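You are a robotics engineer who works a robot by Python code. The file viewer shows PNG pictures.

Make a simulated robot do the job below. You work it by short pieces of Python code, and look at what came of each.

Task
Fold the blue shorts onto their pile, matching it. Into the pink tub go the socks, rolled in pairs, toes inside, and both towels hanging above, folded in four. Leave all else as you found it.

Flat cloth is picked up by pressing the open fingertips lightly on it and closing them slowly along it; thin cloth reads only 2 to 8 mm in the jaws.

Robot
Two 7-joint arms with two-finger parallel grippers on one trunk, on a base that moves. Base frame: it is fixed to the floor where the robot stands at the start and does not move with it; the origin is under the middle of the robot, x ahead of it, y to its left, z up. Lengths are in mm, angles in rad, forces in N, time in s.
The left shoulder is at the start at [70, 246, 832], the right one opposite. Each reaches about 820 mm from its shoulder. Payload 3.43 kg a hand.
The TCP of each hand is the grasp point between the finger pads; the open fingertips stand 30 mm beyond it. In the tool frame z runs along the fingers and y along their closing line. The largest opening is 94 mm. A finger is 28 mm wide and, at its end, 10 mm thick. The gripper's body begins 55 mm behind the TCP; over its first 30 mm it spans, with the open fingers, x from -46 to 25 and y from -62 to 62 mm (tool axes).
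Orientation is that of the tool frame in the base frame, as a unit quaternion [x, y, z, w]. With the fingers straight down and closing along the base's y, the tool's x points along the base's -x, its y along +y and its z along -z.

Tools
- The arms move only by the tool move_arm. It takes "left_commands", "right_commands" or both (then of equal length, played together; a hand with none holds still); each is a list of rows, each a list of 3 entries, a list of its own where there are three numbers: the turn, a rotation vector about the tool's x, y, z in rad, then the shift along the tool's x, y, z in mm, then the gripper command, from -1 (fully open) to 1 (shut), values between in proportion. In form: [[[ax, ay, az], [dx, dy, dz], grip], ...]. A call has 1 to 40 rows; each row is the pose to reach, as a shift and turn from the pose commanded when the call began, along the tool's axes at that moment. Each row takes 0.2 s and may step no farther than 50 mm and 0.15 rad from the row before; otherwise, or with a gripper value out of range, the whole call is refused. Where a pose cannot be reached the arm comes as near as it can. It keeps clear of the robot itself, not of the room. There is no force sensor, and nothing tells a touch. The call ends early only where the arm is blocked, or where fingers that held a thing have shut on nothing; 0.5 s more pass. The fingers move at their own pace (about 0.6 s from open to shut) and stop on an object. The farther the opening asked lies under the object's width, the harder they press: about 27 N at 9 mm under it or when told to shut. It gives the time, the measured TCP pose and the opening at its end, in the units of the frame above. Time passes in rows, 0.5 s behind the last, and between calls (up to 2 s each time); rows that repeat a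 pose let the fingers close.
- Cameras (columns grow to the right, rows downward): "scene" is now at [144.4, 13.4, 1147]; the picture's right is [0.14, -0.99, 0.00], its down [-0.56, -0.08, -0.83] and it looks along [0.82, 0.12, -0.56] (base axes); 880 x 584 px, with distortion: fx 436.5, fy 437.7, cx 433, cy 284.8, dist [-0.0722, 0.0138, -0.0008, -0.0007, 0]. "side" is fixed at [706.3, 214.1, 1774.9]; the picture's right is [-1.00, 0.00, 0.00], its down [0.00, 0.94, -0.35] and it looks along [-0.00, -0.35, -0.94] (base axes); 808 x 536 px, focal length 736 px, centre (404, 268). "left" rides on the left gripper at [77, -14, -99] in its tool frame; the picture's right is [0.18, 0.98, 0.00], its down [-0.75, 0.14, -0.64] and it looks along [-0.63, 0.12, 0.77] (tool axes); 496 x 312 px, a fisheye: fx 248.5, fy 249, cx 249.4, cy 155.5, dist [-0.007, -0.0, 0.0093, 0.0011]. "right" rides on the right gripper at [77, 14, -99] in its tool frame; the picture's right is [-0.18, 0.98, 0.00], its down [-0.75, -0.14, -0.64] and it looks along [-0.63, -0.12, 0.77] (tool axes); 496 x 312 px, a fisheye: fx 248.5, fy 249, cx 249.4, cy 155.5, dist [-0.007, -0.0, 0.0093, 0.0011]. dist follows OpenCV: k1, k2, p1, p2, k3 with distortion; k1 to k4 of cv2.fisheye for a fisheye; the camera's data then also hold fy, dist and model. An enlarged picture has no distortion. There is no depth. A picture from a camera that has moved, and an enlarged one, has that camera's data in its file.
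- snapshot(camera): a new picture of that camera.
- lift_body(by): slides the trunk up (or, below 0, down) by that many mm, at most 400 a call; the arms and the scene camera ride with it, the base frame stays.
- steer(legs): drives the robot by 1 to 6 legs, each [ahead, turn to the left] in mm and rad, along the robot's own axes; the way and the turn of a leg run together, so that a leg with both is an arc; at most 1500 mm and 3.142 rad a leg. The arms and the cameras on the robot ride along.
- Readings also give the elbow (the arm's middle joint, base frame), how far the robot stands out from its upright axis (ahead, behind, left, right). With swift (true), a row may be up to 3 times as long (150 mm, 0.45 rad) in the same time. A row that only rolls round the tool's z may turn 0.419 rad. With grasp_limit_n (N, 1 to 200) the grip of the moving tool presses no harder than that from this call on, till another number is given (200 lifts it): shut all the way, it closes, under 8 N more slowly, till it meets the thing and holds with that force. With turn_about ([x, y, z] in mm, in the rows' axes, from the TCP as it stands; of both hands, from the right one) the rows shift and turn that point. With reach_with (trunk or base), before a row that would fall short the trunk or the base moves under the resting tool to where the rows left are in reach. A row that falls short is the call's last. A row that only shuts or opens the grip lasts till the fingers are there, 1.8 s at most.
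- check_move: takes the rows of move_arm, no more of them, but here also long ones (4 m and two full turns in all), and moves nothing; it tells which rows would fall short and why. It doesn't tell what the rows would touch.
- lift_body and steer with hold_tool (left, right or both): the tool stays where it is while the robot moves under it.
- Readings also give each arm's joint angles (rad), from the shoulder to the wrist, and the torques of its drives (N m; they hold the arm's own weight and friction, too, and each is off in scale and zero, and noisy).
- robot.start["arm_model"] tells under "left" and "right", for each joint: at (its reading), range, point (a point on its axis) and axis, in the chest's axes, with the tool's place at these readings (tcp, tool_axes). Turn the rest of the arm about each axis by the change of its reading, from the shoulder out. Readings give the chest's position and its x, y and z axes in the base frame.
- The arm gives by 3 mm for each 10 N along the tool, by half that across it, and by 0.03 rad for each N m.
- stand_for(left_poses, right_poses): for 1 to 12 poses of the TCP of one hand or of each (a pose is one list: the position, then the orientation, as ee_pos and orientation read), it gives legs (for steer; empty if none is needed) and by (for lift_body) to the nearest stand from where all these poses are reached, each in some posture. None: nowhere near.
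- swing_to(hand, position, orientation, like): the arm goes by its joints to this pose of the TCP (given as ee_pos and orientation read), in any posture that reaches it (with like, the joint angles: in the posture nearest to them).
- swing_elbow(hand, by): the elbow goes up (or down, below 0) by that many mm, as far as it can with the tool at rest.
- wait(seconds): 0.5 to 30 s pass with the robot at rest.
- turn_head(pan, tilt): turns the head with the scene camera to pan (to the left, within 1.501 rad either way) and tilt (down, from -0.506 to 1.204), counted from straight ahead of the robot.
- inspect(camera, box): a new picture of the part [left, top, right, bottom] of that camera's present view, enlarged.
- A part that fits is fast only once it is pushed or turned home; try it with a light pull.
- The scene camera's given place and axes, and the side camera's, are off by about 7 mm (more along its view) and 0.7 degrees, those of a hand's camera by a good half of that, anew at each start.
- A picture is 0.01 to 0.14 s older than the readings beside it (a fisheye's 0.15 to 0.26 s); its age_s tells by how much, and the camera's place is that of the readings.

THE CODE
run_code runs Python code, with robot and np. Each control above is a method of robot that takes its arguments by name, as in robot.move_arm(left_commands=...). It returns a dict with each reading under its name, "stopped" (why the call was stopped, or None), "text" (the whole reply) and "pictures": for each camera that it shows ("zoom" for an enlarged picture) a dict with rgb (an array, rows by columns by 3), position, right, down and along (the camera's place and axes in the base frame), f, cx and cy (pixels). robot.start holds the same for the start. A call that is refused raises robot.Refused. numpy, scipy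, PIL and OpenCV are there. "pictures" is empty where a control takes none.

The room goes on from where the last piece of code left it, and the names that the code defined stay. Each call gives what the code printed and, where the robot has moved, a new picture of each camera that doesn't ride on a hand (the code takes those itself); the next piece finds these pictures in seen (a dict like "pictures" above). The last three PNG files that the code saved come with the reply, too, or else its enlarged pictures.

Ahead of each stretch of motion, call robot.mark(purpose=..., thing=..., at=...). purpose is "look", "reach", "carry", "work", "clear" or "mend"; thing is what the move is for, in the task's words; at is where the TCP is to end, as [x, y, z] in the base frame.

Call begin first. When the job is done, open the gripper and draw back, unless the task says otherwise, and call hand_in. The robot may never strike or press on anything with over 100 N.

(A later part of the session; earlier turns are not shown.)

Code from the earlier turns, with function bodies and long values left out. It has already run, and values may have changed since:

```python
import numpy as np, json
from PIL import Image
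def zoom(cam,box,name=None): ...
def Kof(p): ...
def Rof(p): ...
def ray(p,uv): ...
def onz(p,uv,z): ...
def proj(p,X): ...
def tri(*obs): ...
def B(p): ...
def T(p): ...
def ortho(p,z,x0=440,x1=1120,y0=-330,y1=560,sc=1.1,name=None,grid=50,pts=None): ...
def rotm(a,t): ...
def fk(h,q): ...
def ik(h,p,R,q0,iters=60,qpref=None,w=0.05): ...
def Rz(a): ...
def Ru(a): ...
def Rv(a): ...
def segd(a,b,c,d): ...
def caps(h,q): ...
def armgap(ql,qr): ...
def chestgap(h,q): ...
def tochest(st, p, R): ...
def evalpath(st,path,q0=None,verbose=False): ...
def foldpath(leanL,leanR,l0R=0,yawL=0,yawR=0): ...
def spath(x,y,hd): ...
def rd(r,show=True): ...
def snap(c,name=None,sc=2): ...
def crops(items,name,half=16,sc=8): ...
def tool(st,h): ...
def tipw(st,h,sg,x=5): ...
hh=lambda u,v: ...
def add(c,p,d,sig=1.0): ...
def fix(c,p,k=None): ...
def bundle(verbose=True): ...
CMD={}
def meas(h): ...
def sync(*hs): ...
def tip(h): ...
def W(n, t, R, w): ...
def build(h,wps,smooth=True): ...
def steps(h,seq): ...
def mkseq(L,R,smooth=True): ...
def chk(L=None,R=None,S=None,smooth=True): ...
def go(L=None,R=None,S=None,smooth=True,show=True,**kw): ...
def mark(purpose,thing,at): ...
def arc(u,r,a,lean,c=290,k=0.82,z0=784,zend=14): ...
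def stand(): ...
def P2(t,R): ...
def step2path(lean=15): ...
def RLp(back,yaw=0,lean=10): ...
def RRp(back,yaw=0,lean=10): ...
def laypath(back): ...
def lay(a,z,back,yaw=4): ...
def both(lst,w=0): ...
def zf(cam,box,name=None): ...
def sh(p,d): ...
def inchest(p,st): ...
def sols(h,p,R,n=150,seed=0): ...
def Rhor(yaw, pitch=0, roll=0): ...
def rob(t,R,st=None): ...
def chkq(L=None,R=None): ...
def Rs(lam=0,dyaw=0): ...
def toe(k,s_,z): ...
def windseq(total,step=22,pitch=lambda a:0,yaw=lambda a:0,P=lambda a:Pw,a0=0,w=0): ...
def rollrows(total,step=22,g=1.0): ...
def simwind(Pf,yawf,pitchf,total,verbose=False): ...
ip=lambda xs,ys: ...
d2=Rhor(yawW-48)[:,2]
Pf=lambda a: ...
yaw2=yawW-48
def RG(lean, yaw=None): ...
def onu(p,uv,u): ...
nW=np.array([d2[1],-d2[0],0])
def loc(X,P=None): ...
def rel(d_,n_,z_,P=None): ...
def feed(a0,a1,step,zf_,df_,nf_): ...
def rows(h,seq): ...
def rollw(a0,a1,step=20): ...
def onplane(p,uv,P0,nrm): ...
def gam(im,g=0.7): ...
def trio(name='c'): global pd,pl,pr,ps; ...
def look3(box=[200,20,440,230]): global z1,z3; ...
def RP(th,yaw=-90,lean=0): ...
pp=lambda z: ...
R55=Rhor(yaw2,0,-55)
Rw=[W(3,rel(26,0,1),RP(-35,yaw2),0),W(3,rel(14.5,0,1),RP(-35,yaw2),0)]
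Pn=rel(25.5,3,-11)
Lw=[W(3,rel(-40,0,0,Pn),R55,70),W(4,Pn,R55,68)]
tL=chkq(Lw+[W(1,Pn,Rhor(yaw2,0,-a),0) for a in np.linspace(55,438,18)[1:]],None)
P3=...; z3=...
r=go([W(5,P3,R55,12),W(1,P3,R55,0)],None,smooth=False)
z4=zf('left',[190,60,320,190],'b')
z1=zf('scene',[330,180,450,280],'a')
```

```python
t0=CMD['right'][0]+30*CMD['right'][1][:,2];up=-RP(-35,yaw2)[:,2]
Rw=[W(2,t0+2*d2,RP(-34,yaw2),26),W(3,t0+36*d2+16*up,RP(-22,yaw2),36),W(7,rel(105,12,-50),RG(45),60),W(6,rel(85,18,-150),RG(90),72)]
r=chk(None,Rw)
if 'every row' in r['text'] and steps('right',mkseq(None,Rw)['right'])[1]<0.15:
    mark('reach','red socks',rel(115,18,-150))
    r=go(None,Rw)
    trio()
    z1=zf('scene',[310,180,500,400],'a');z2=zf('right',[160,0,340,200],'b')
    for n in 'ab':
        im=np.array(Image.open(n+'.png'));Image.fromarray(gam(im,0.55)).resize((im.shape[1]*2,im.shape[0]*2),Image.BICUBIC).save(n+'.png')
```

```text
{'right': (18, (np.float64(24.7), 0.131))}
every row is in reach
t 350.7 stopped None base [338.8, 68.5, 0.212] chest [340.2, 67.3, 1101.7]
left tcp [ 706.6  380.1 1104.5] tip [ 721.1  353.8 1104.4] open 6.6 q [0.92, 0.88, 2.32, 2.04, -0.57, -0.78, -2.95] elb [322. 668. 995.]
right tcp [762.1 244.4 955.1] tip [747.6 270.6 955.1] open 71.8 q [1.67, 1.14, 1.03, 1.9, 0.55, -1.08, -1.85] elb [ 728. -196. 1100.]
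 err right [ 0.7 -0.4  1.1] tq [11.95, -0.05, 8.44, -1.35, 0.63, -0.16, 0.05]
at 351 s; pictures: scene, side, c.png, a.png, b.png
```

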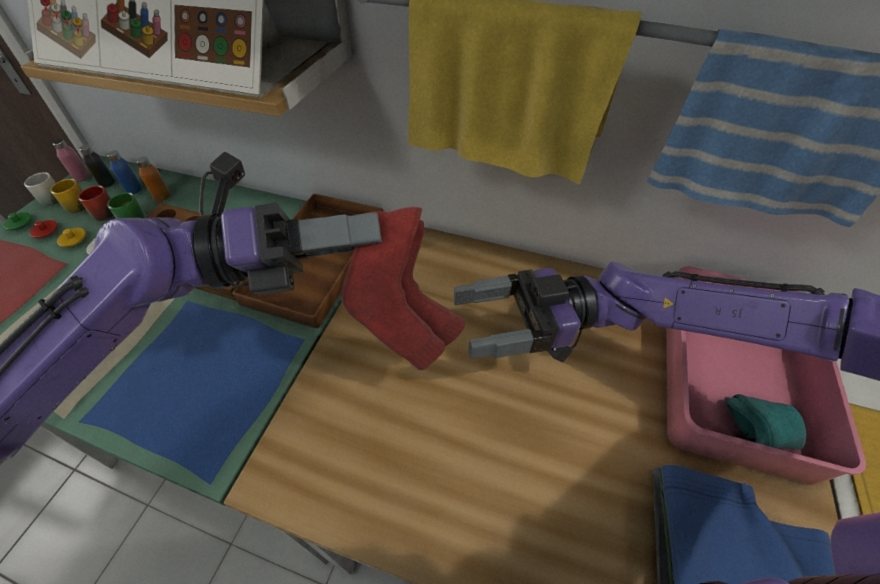

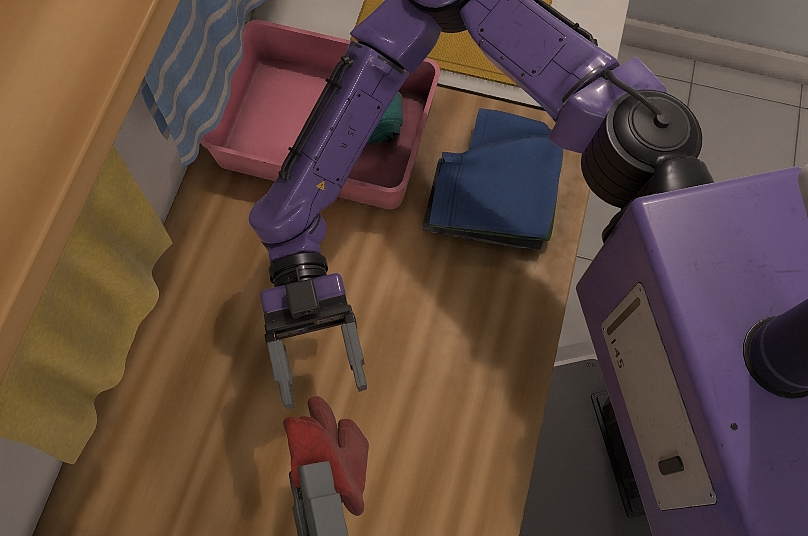

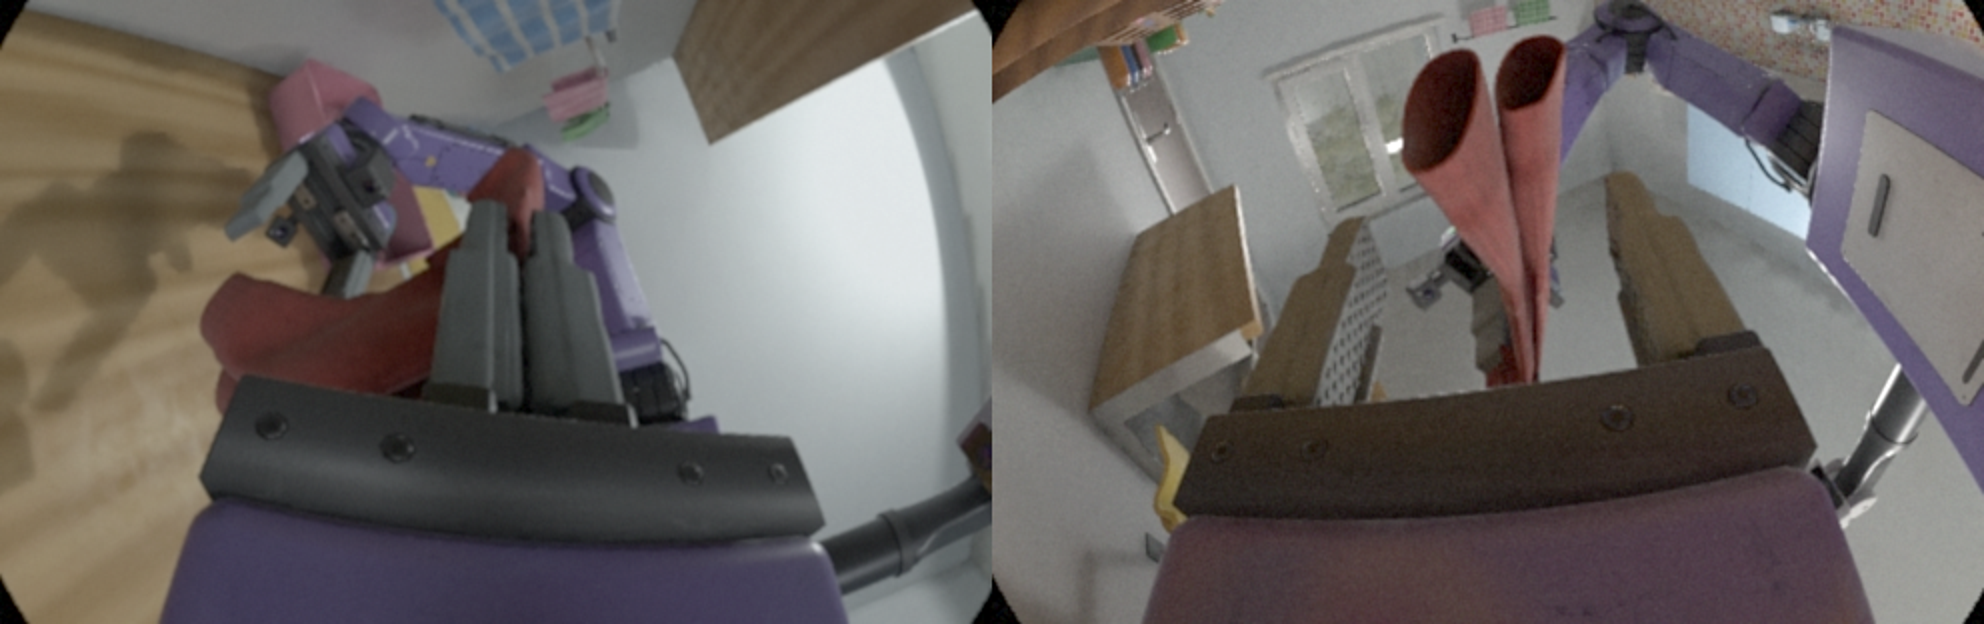

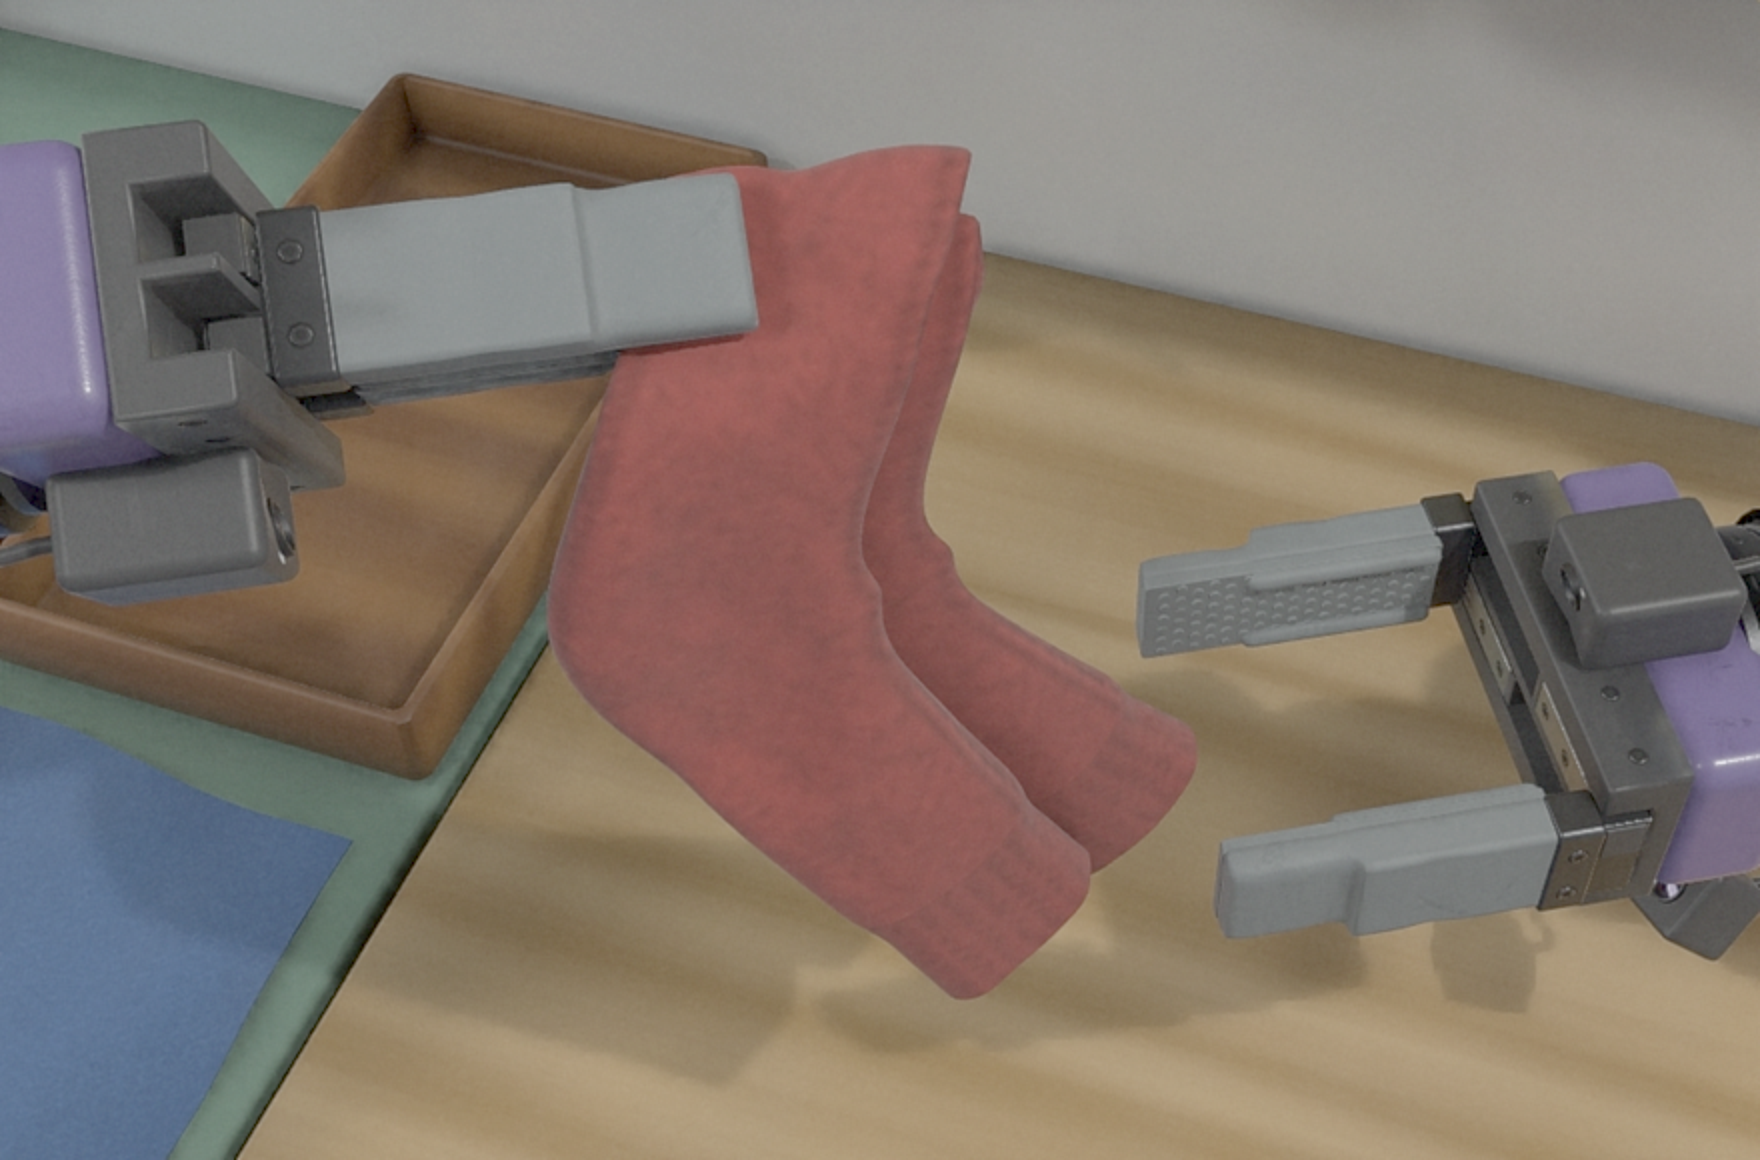

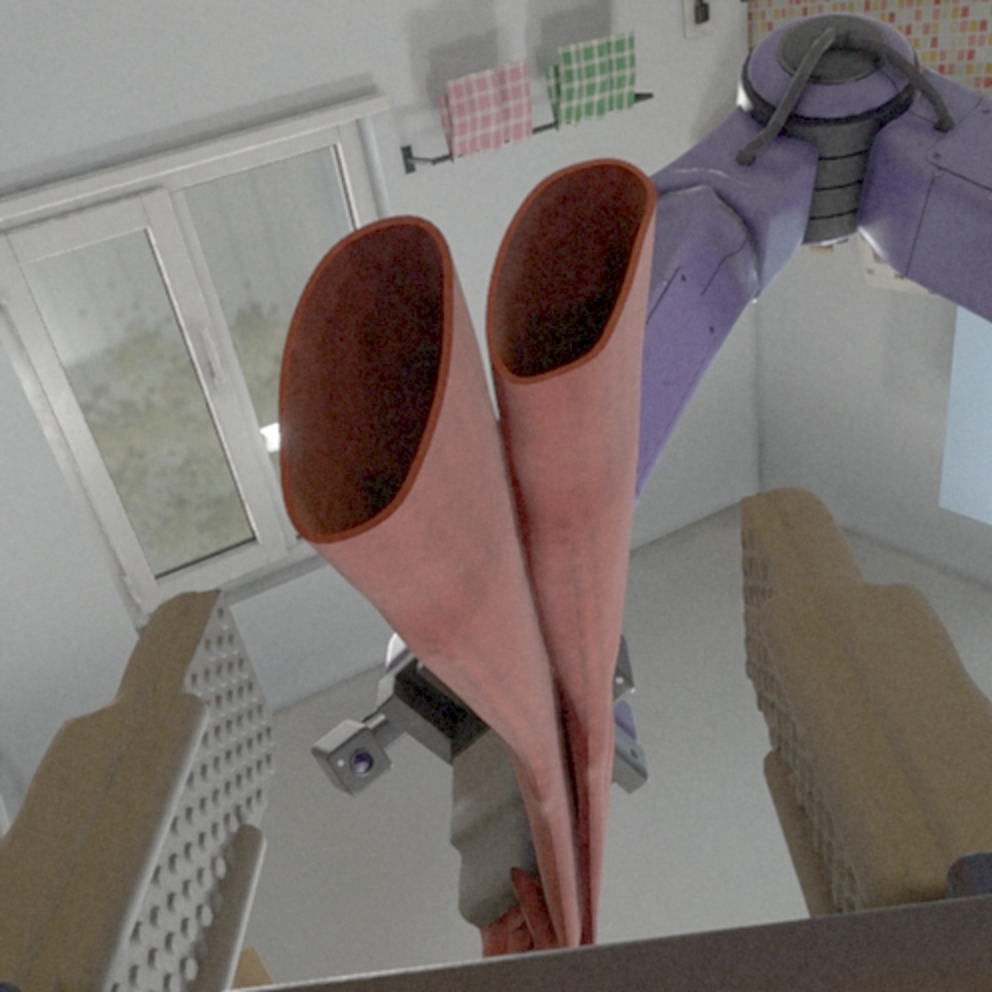

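```python
for nm,a,b in [('outer cuff +d',(1088,860),(525,380)),('outer cuff -d',(965,997),(615,162)),('inner +d',(1194,745),(325,540)),('instep o',(870,590),(595,790)),('instep i',(940,545),(540,790))]:
    X,e=tri((z1,hh(*a)),(z2,hh(*b)));print(nm,loc(T(X)),e)
print([loc(x) for x in onplane(z1,np.array([hh(550,620),hh(610,355),hh(970,150)]),tip('left')+nW*np.array(30),nW)])
```

```text
outer cuff +d [  62.3   27.3 -176.7] [0.6, 0.6]
outer cuff -d [  28.3   46.3 -196.4] [1.4, 1.4]
inner +d [  95.     0.6 -173. ] [1.4, 1.4]
instep o [ 16.5  28.2 -61.6] [2.1, 2.1]
instep i [ 31.2  13.6 -72.6] [1.5, 1.5]
[array([-47.2,  30. , -57.4]), array([-26. ,  30. ,  10.5]), array([38. , 30. , 45.8])]
at 351 s; pictures: none, as the robot has not moved
```

```python
Rw=[W(2,rel(50,21,-163),RG(90),72),W(2,rel(15,22,-166),RG(90),52),W(3,rel(-12,22,-166),RG(90),42),W(3,rel(-12,22,-166),RG(90),12),W(1,rel(-12,22,-166),RG(90),0)]
r=chk(None,Rw)
if 'every row' in r['text']:
    mark('reach','red socks',rel(18,22,-166))
    r=go(None,Rw)
    trio()
    z1=zf('scene',[310,180,500,400],'a');Image.fromarray(gam(z1['rgb'],0.55)).save('a.png')
```

```text
{'right': (11, (np.float64(19.4), 0.0))}
every row is in reach
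t 368.7 stopped None base [338.8, 68.5, 0.212] chest [340.4, 67.4, 1101.7]
left tcp [ 706.8  380.1 1104.4] tip [ 721.2  353.8 1104.3] open 6.6 q [0.92, 0.88, 2.32, 2.04, -0.57, -0.78, -2.95] elb [322. 668. 995.]
right tcp [711.3 327.6 938.8] tip [696.8 353.9 938.8] open 7.8 q [1.55, 0.92, 1.12, 1.92, 0.62, -0.81, -2.08] elb [ 757. -138. 1084.]
 err right [ 0.2 -0.2  0.8] tq [13.61, 0.73, 8.21, -0.52, 0.42, -0.41, 0.07]
at 370 s; pictures: scene, side, c.png, a.png
```

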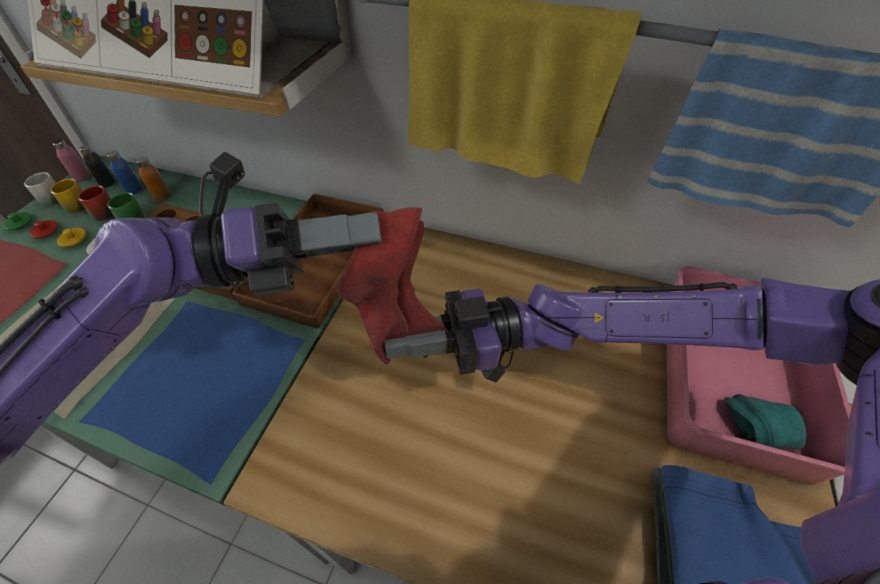

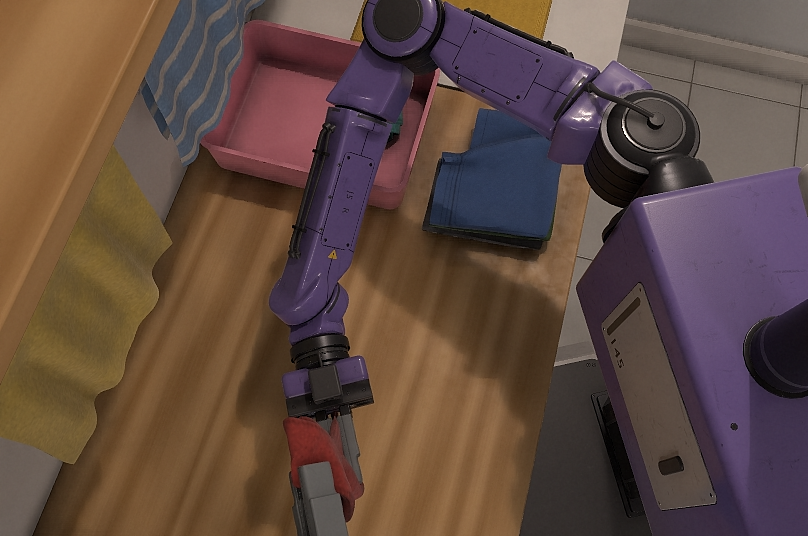

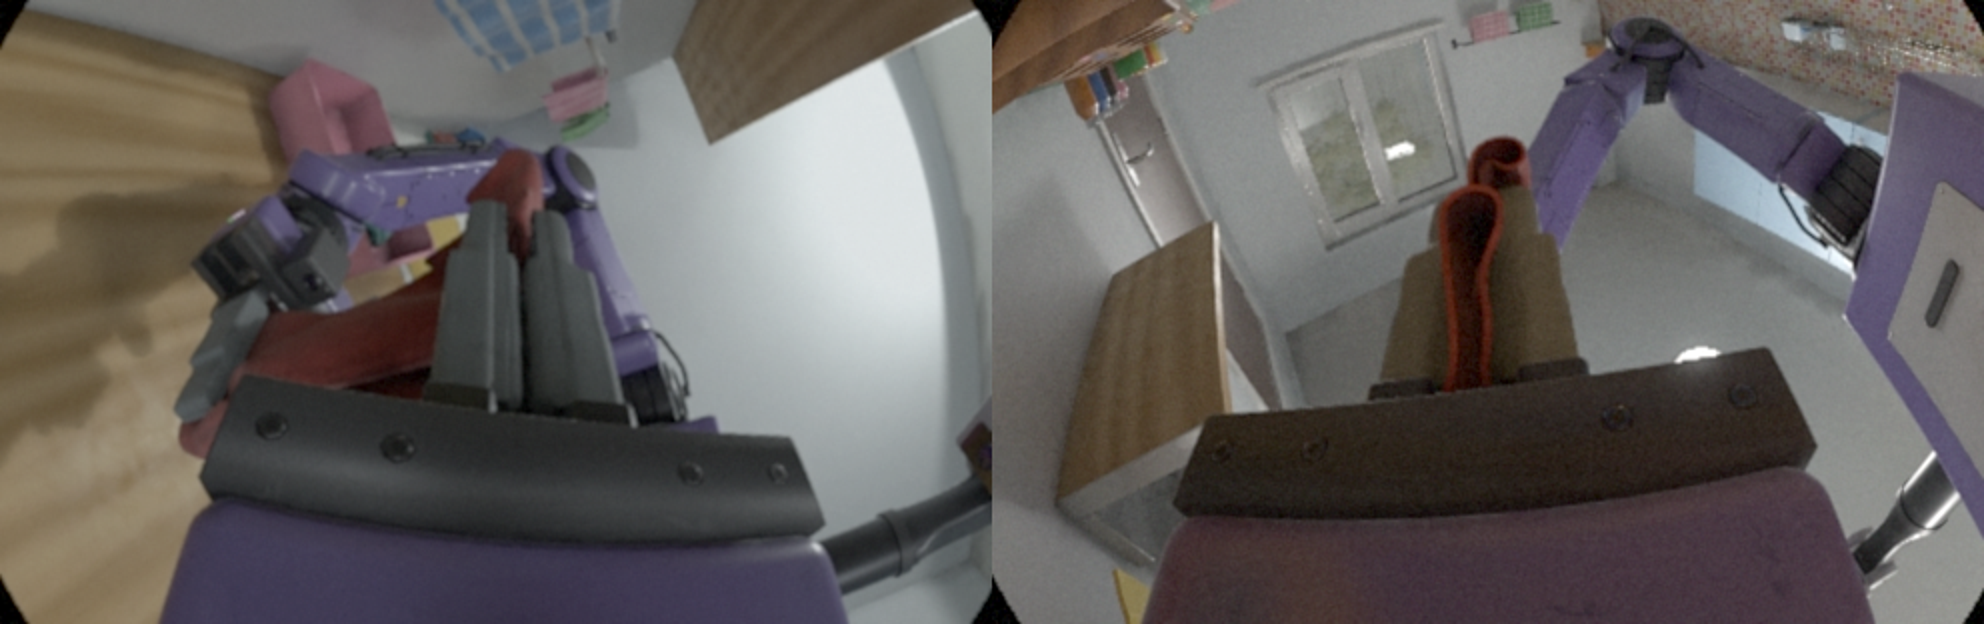

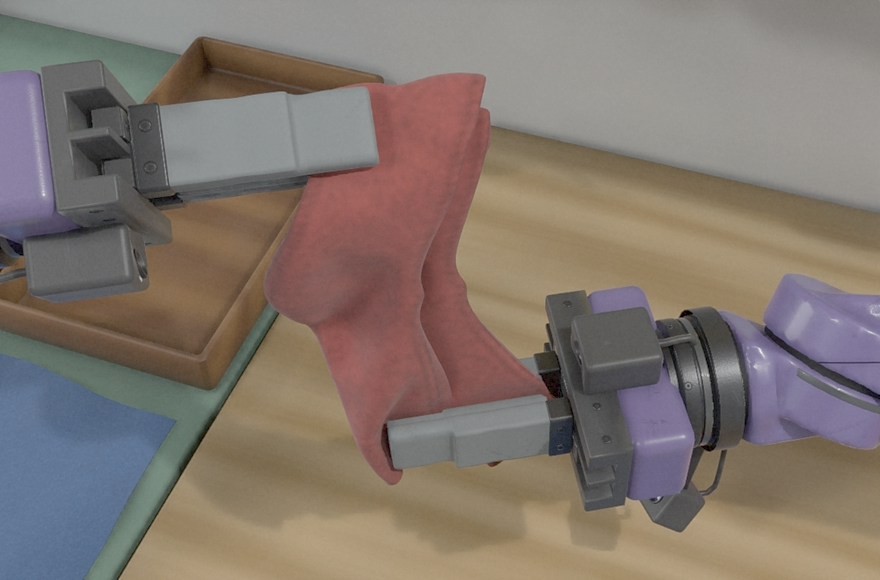

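```python
mark('mend','red socks',rel(18,27,-166))
r=go(None,[W(2,rel(-12,28,-166),RG(90),88),W(2,rel(-14,28,-166),RG(90),88)],smooth=False)
trio()
z1=zf('scene',[310,180,500,400],'a');Image.fromarray(gam(z1['rgb'],0.55)).save('a.png')
```

```text
t 371.2 stopped None base [338.8, 68.5, 0.212] chest [340.4, 67.4, 1101.7]
left tcp [ 706.8  380.2 1104.4] tip [ 721.2  353.9 1104.3] open 6.6 q [0.92, 0.88, 2.32, 2.04, -0.57, -0.78, -2.95] elb [322. 668. 995.]
right tcp [704.9 326.5 938.6] tip [690.4 352.8 938.6] open 87.9 q [1.54, 0.93, 1.12, 1.94, 0.61, -0.79, -2.1] elb [ 756. -140. 1084.]
 err right [ 0.1 -0.2  0.6] tq [12.95, 0.4, 8.42, -0.18, 0.42, -0.35, 0.02]
at 371 s; pictures: scene, side, c.png, a.png
```

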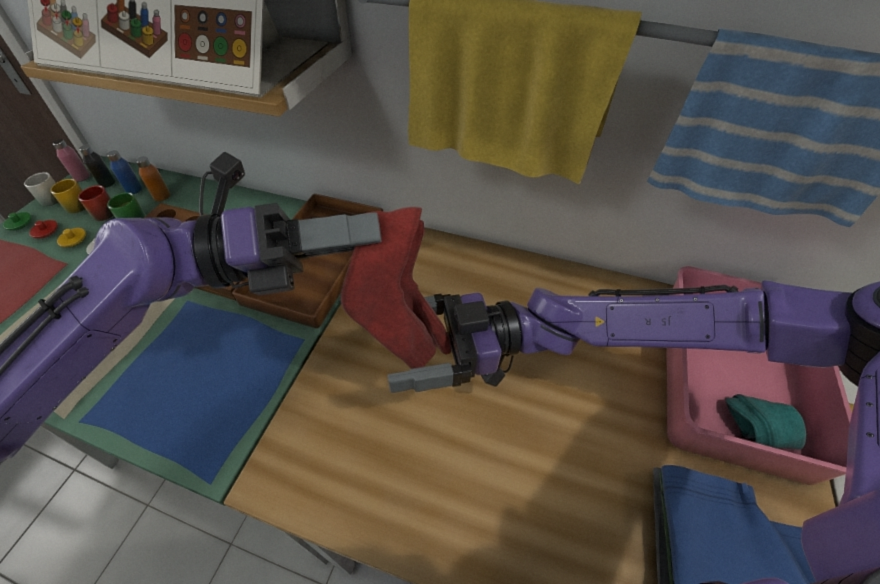

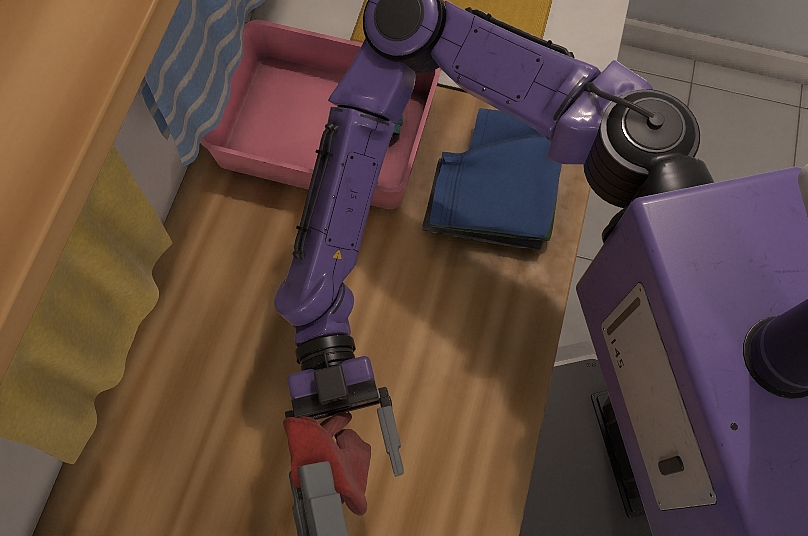

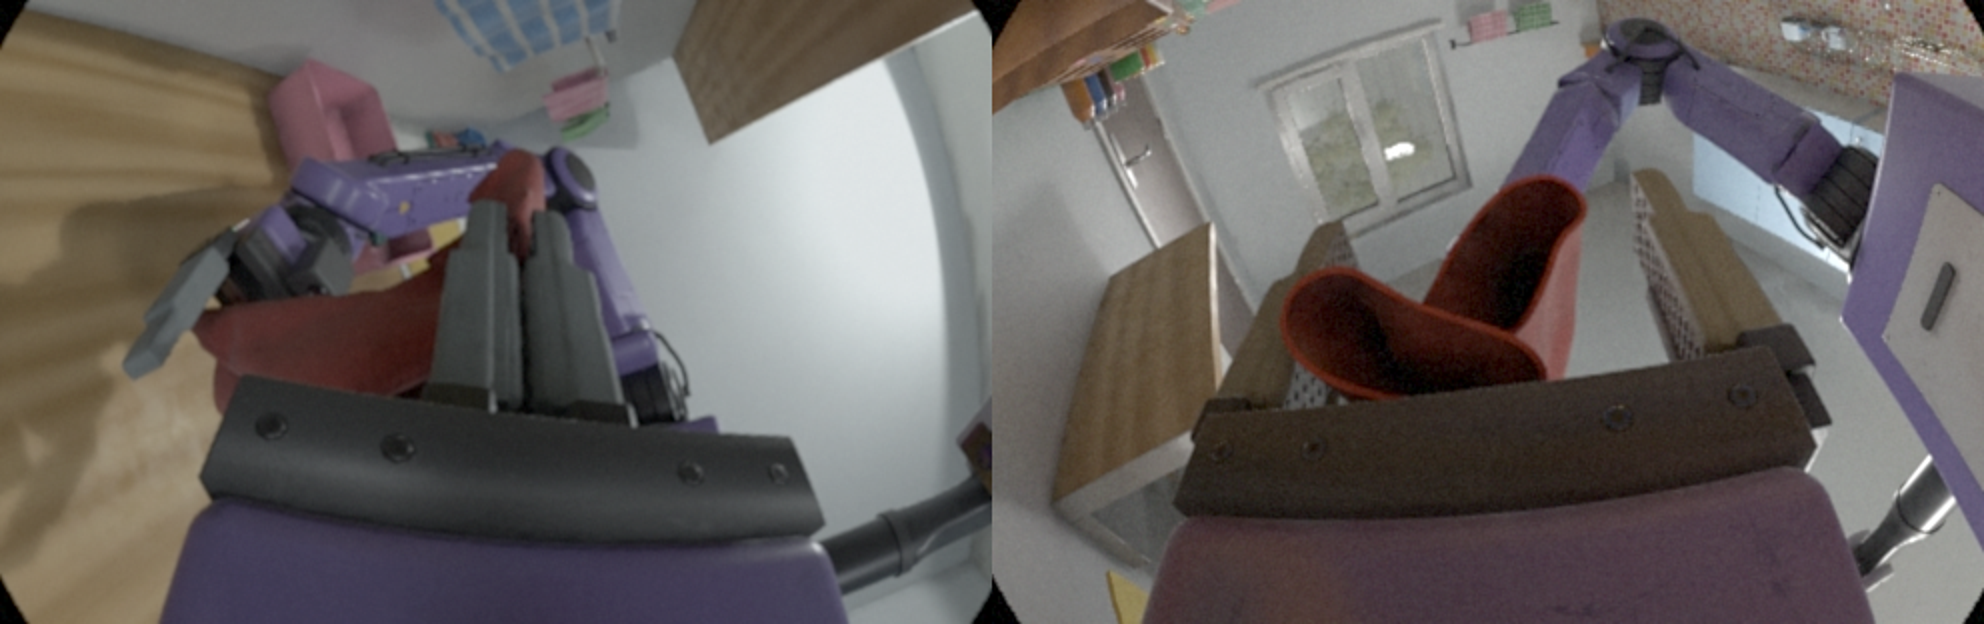

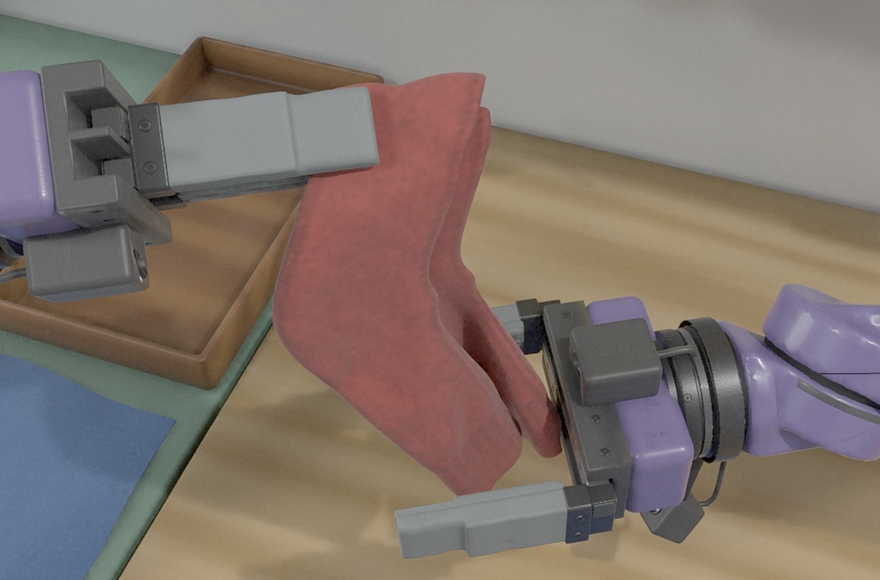

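```python
Rw=[W(3,rel(16,26,-166),RG(90),88),W(2,rel(16,26,-166),RG(90),80),W(3,rel(14,28,-166),RG(90),42),W(4,rel(-12,28,-166),RG(90),42)]
mark('mend','red socks',rel(18,28,-166))
r=go(None,Rw,smooth=False)
trio()
z1=zf('scene',[310,180,500,400],'a');Image.fromarray(gam(z1['rgb'],0.55)).save('a.png')
```

```text
t 374.7 stopped None base [338.8, 68.5, 0.212] chest [340.4, 67.5, 1101.7]
left tcp [ 706.8  380.3 1104.4] tip [ 721.3  354.1 1104.3] open 6.6 q [0.92, 0.88, 2.32, 2.04, -0.57, -0.78, -2.95] elb [322. 668. 995.]
right tcp [706.2 324.1 938.1] tip [691.8 350.4 938.1] open 41.9 q [1.54, 0.94, 1.12, 1.95, 0.61, -0.79, -2.09] elb [ 755. -143. 1084.]
 err right [ 0.4 -0.9  0.1] tq [12.79, 0.55, 8.35, -0.12, 0.46, -0.35, 0.0]
at 375 s; pictures: scene, side, c.png, a.png
```

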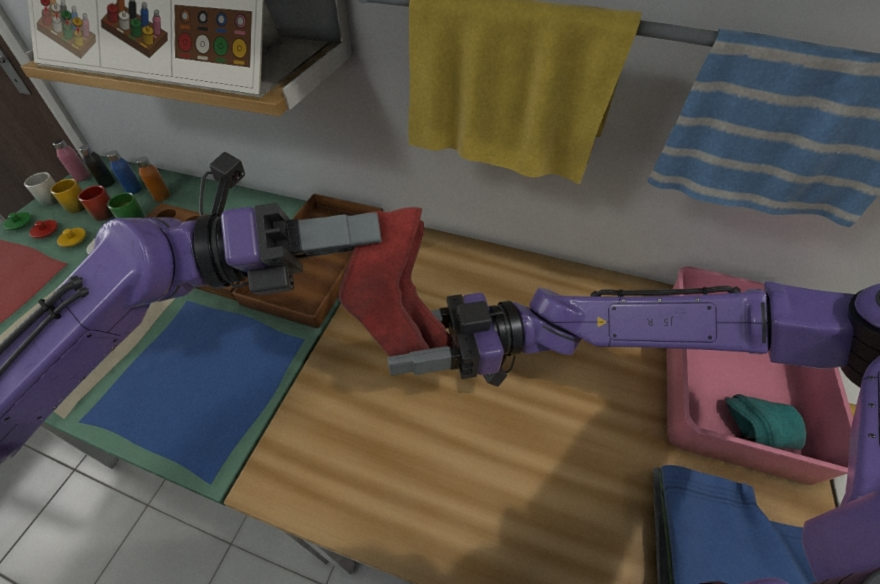

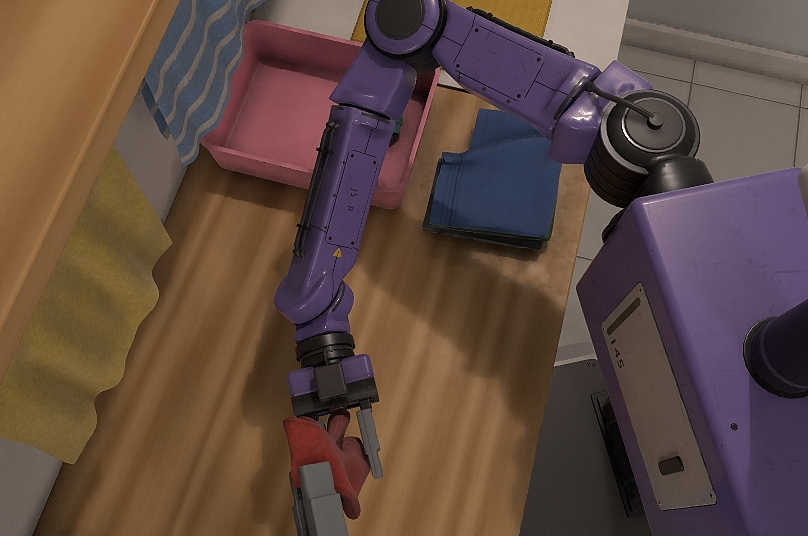

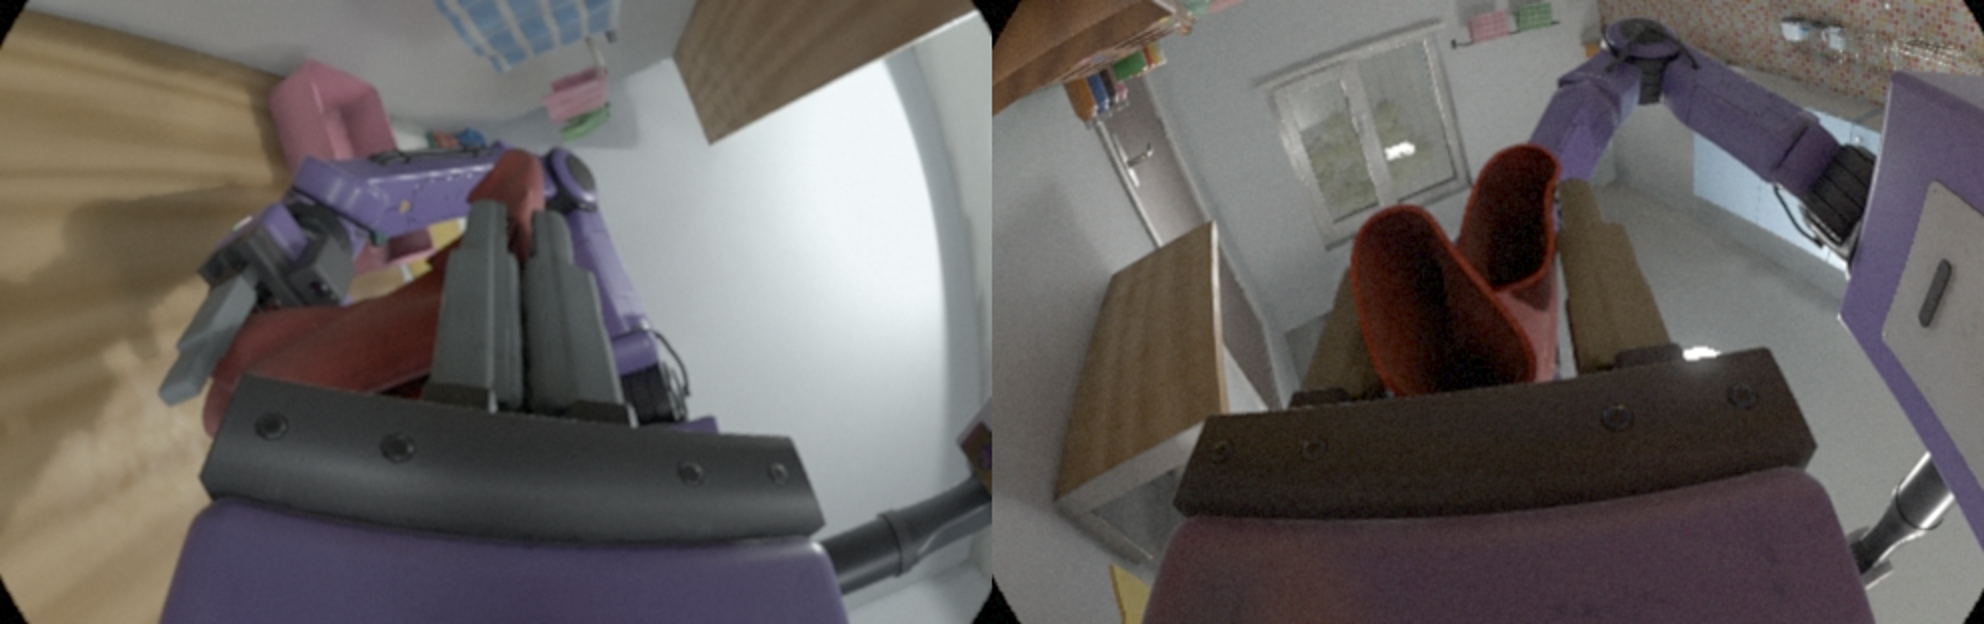

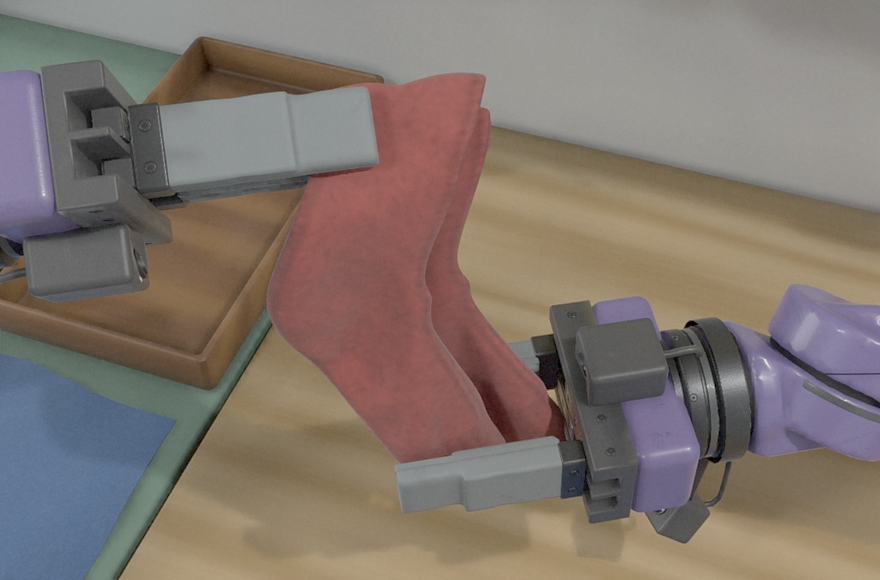

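```python
r=go(None,[W(3,rel(-10,24,-166),RG(90),12),W(1,rel(-10,24,-166),RG(90),0)],smooth=False,show=False);print(r['right_opening'])
zf3=ip([55,90,160,270,360,400,438],[-166,-162.5,-139.5,-103,-72,-57,-40]); df3=ip([55,130,270],[-10,-30,-33]); nf3=ip([55,100,400,438],[24,22,23,28])
Lw,Rw=feed(55,230,20,zf3,df3,nf3)
r=chk(Lw,Rw,smooth=False)
def look4(box=[310,160,500,350]):
    global z1,z3
    trio()
    z1=zf('scene',box,'a');Image.fromarray(gam(z1['rgb'],0.55)).save('a.png')
    z3=zf('side',[240,390,420,536],'b');Image.fromarray(gam(z3['rgb'],0.6)).save('b.png')
if 'every row' in r['text']:
    mark('work','red socks',P3-30*d2)
    r=go(Lw,Rw,smooth=False)
    look4()
```

```text
8.5
{'left': (9, (np.float64(0.0), 0.339)), 'right': (9, (np.float64(8.2), 0.0))}
every row is in reach
t 378.9 stopped None base [338.8, 68.5, 0.212] chest [340.3, 67.4, 1101.5]
left tcp [ 707.1  380.6 1104. ] tip [ 721.6  354.4 1104. ] open 6.1 q [1.56, 1.03, 1.59, 2.04, 0.14, -0.62, -0.52] elb [ 312.  690. 1100.]
right tcp [700.7 344.5 988.6] tip [686.2 370.7 988.6] open 8.5 q [1.64, 0.92, 1.16, 1.99, 0.61, -0.71, -2.02] elb [ 758. -136. 1104.]
 err left [-0.1  0.1  0. ] tq [11.07, -1.18, 9.8, -0.38, 0.79, 0.28, 0.11]
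 err right [-0.3 -0.8  0.9] tq [13.29, 0.94, 8.31, -1.26, 0.3, -0.31, 0.11]
at 379 s; pictures: scene, side, c.png, a.png, b.png
```

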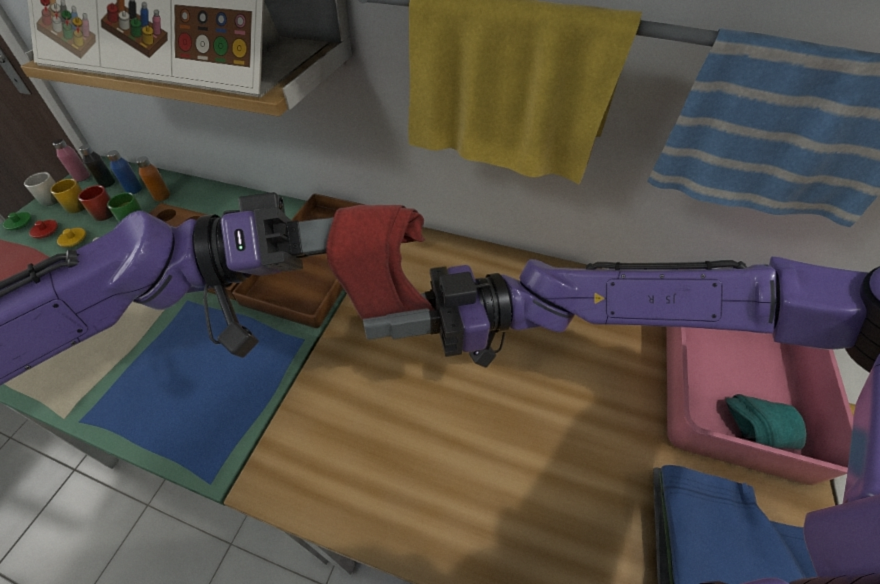

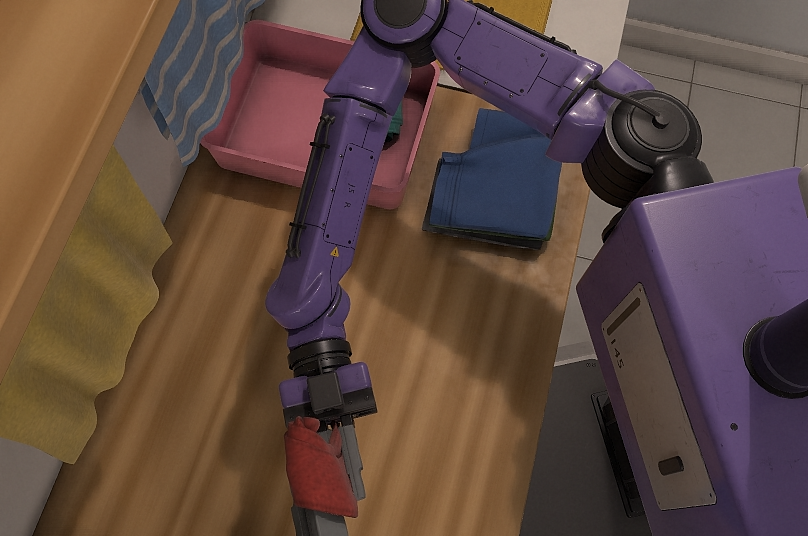

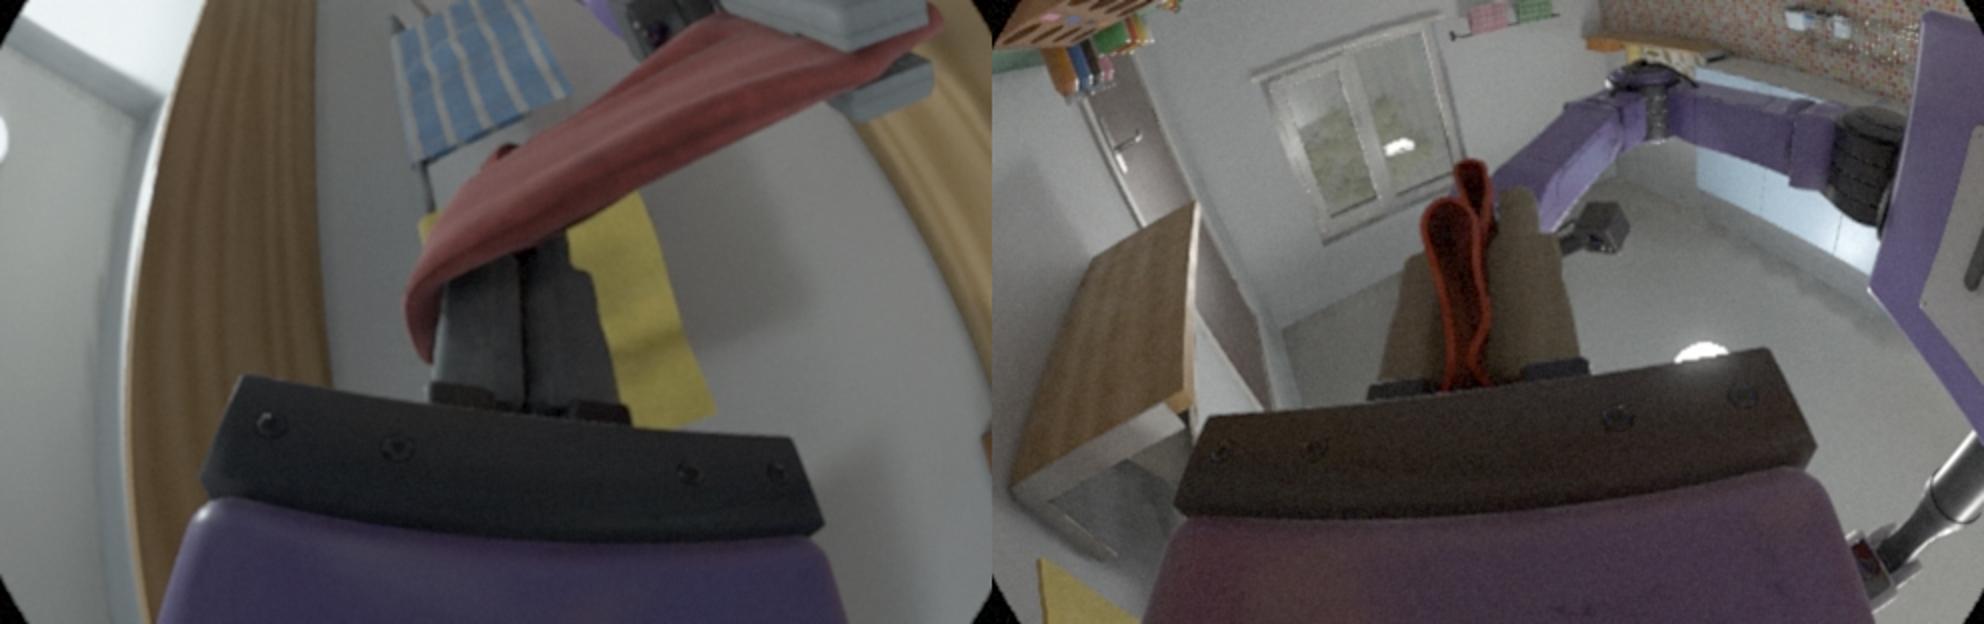

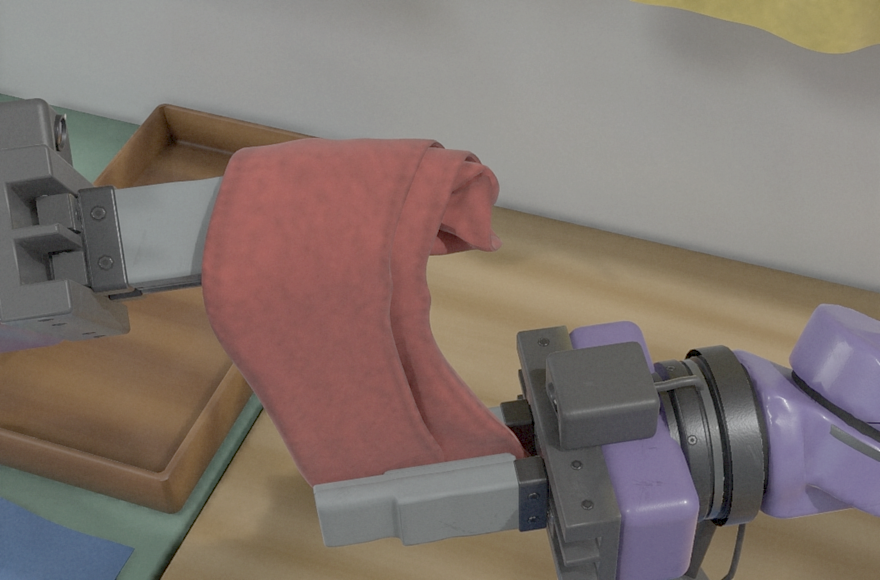

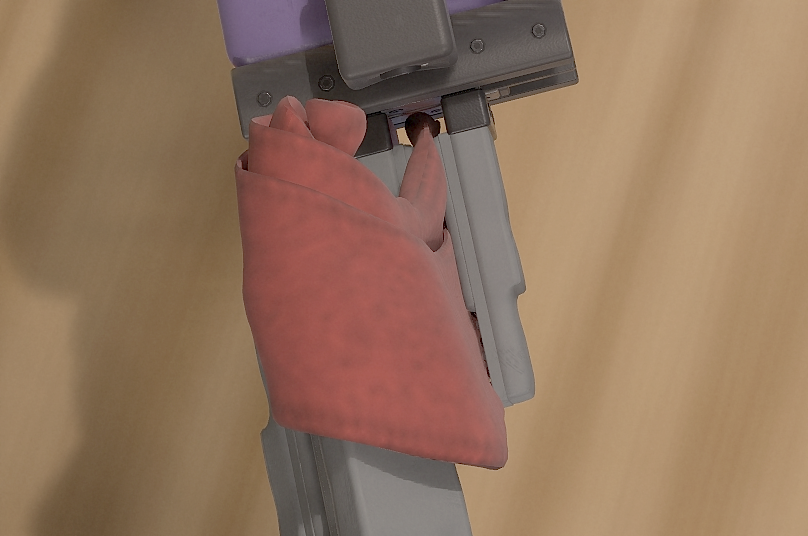

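```python
df3=ip([230,310],[-32.1,-24]); zf3=ip([230,270,360,400,438],[-116.3,-104,-74,-60,-42])
Lw,Rw=feed(230,400,17,zf3,df3,nf3)
r=chk(Lw,Rw,smooth=False)
if 'every row' in r['text']:
    mark('work','red socks',P3-30*d2)
    r=go(Lw,Rw,smooth=False)
    look4()
```

```text
{'left': (10, (np.float64(0.0), 0.297)), 'right': (10, (np.float64(6.0), 0.0))}
every row is in reach
t 381.7 stopped None base [338.8, 68.5, 0.212] chest [340.4, 67.4, 1102.3]
left tcp [ 707.2  380.3 1103.4] tip [ 721.7  354.1 1103.4] open 4.9 q [2.1, 0.94, 0.98, 2.03, 0.78, -0.71, 1.99] elb [ 317.  678. 1184.]
right tcp [ 703.9  338.2 1045.7] tip [ 689.5  364.5 1045.7] open 8.5 q [1.79, 0.96, 1.16, 2.05, 0.59, -0.7, -1.87] elb [ 751. -150. 1132.]
 err left [-0.  -0.2 -0.6] tq [12.01, -1.68, 10.78, -2.17, 1.2, -0.17, 0.13]
 err right [-0.5  0.3  1.7] tq [12.02, 0.7, 7.22, -2.3, 0.04, -0.08, 0.06]
at 382 s; pictures: scene, side, c.png, a.png, b.png
```

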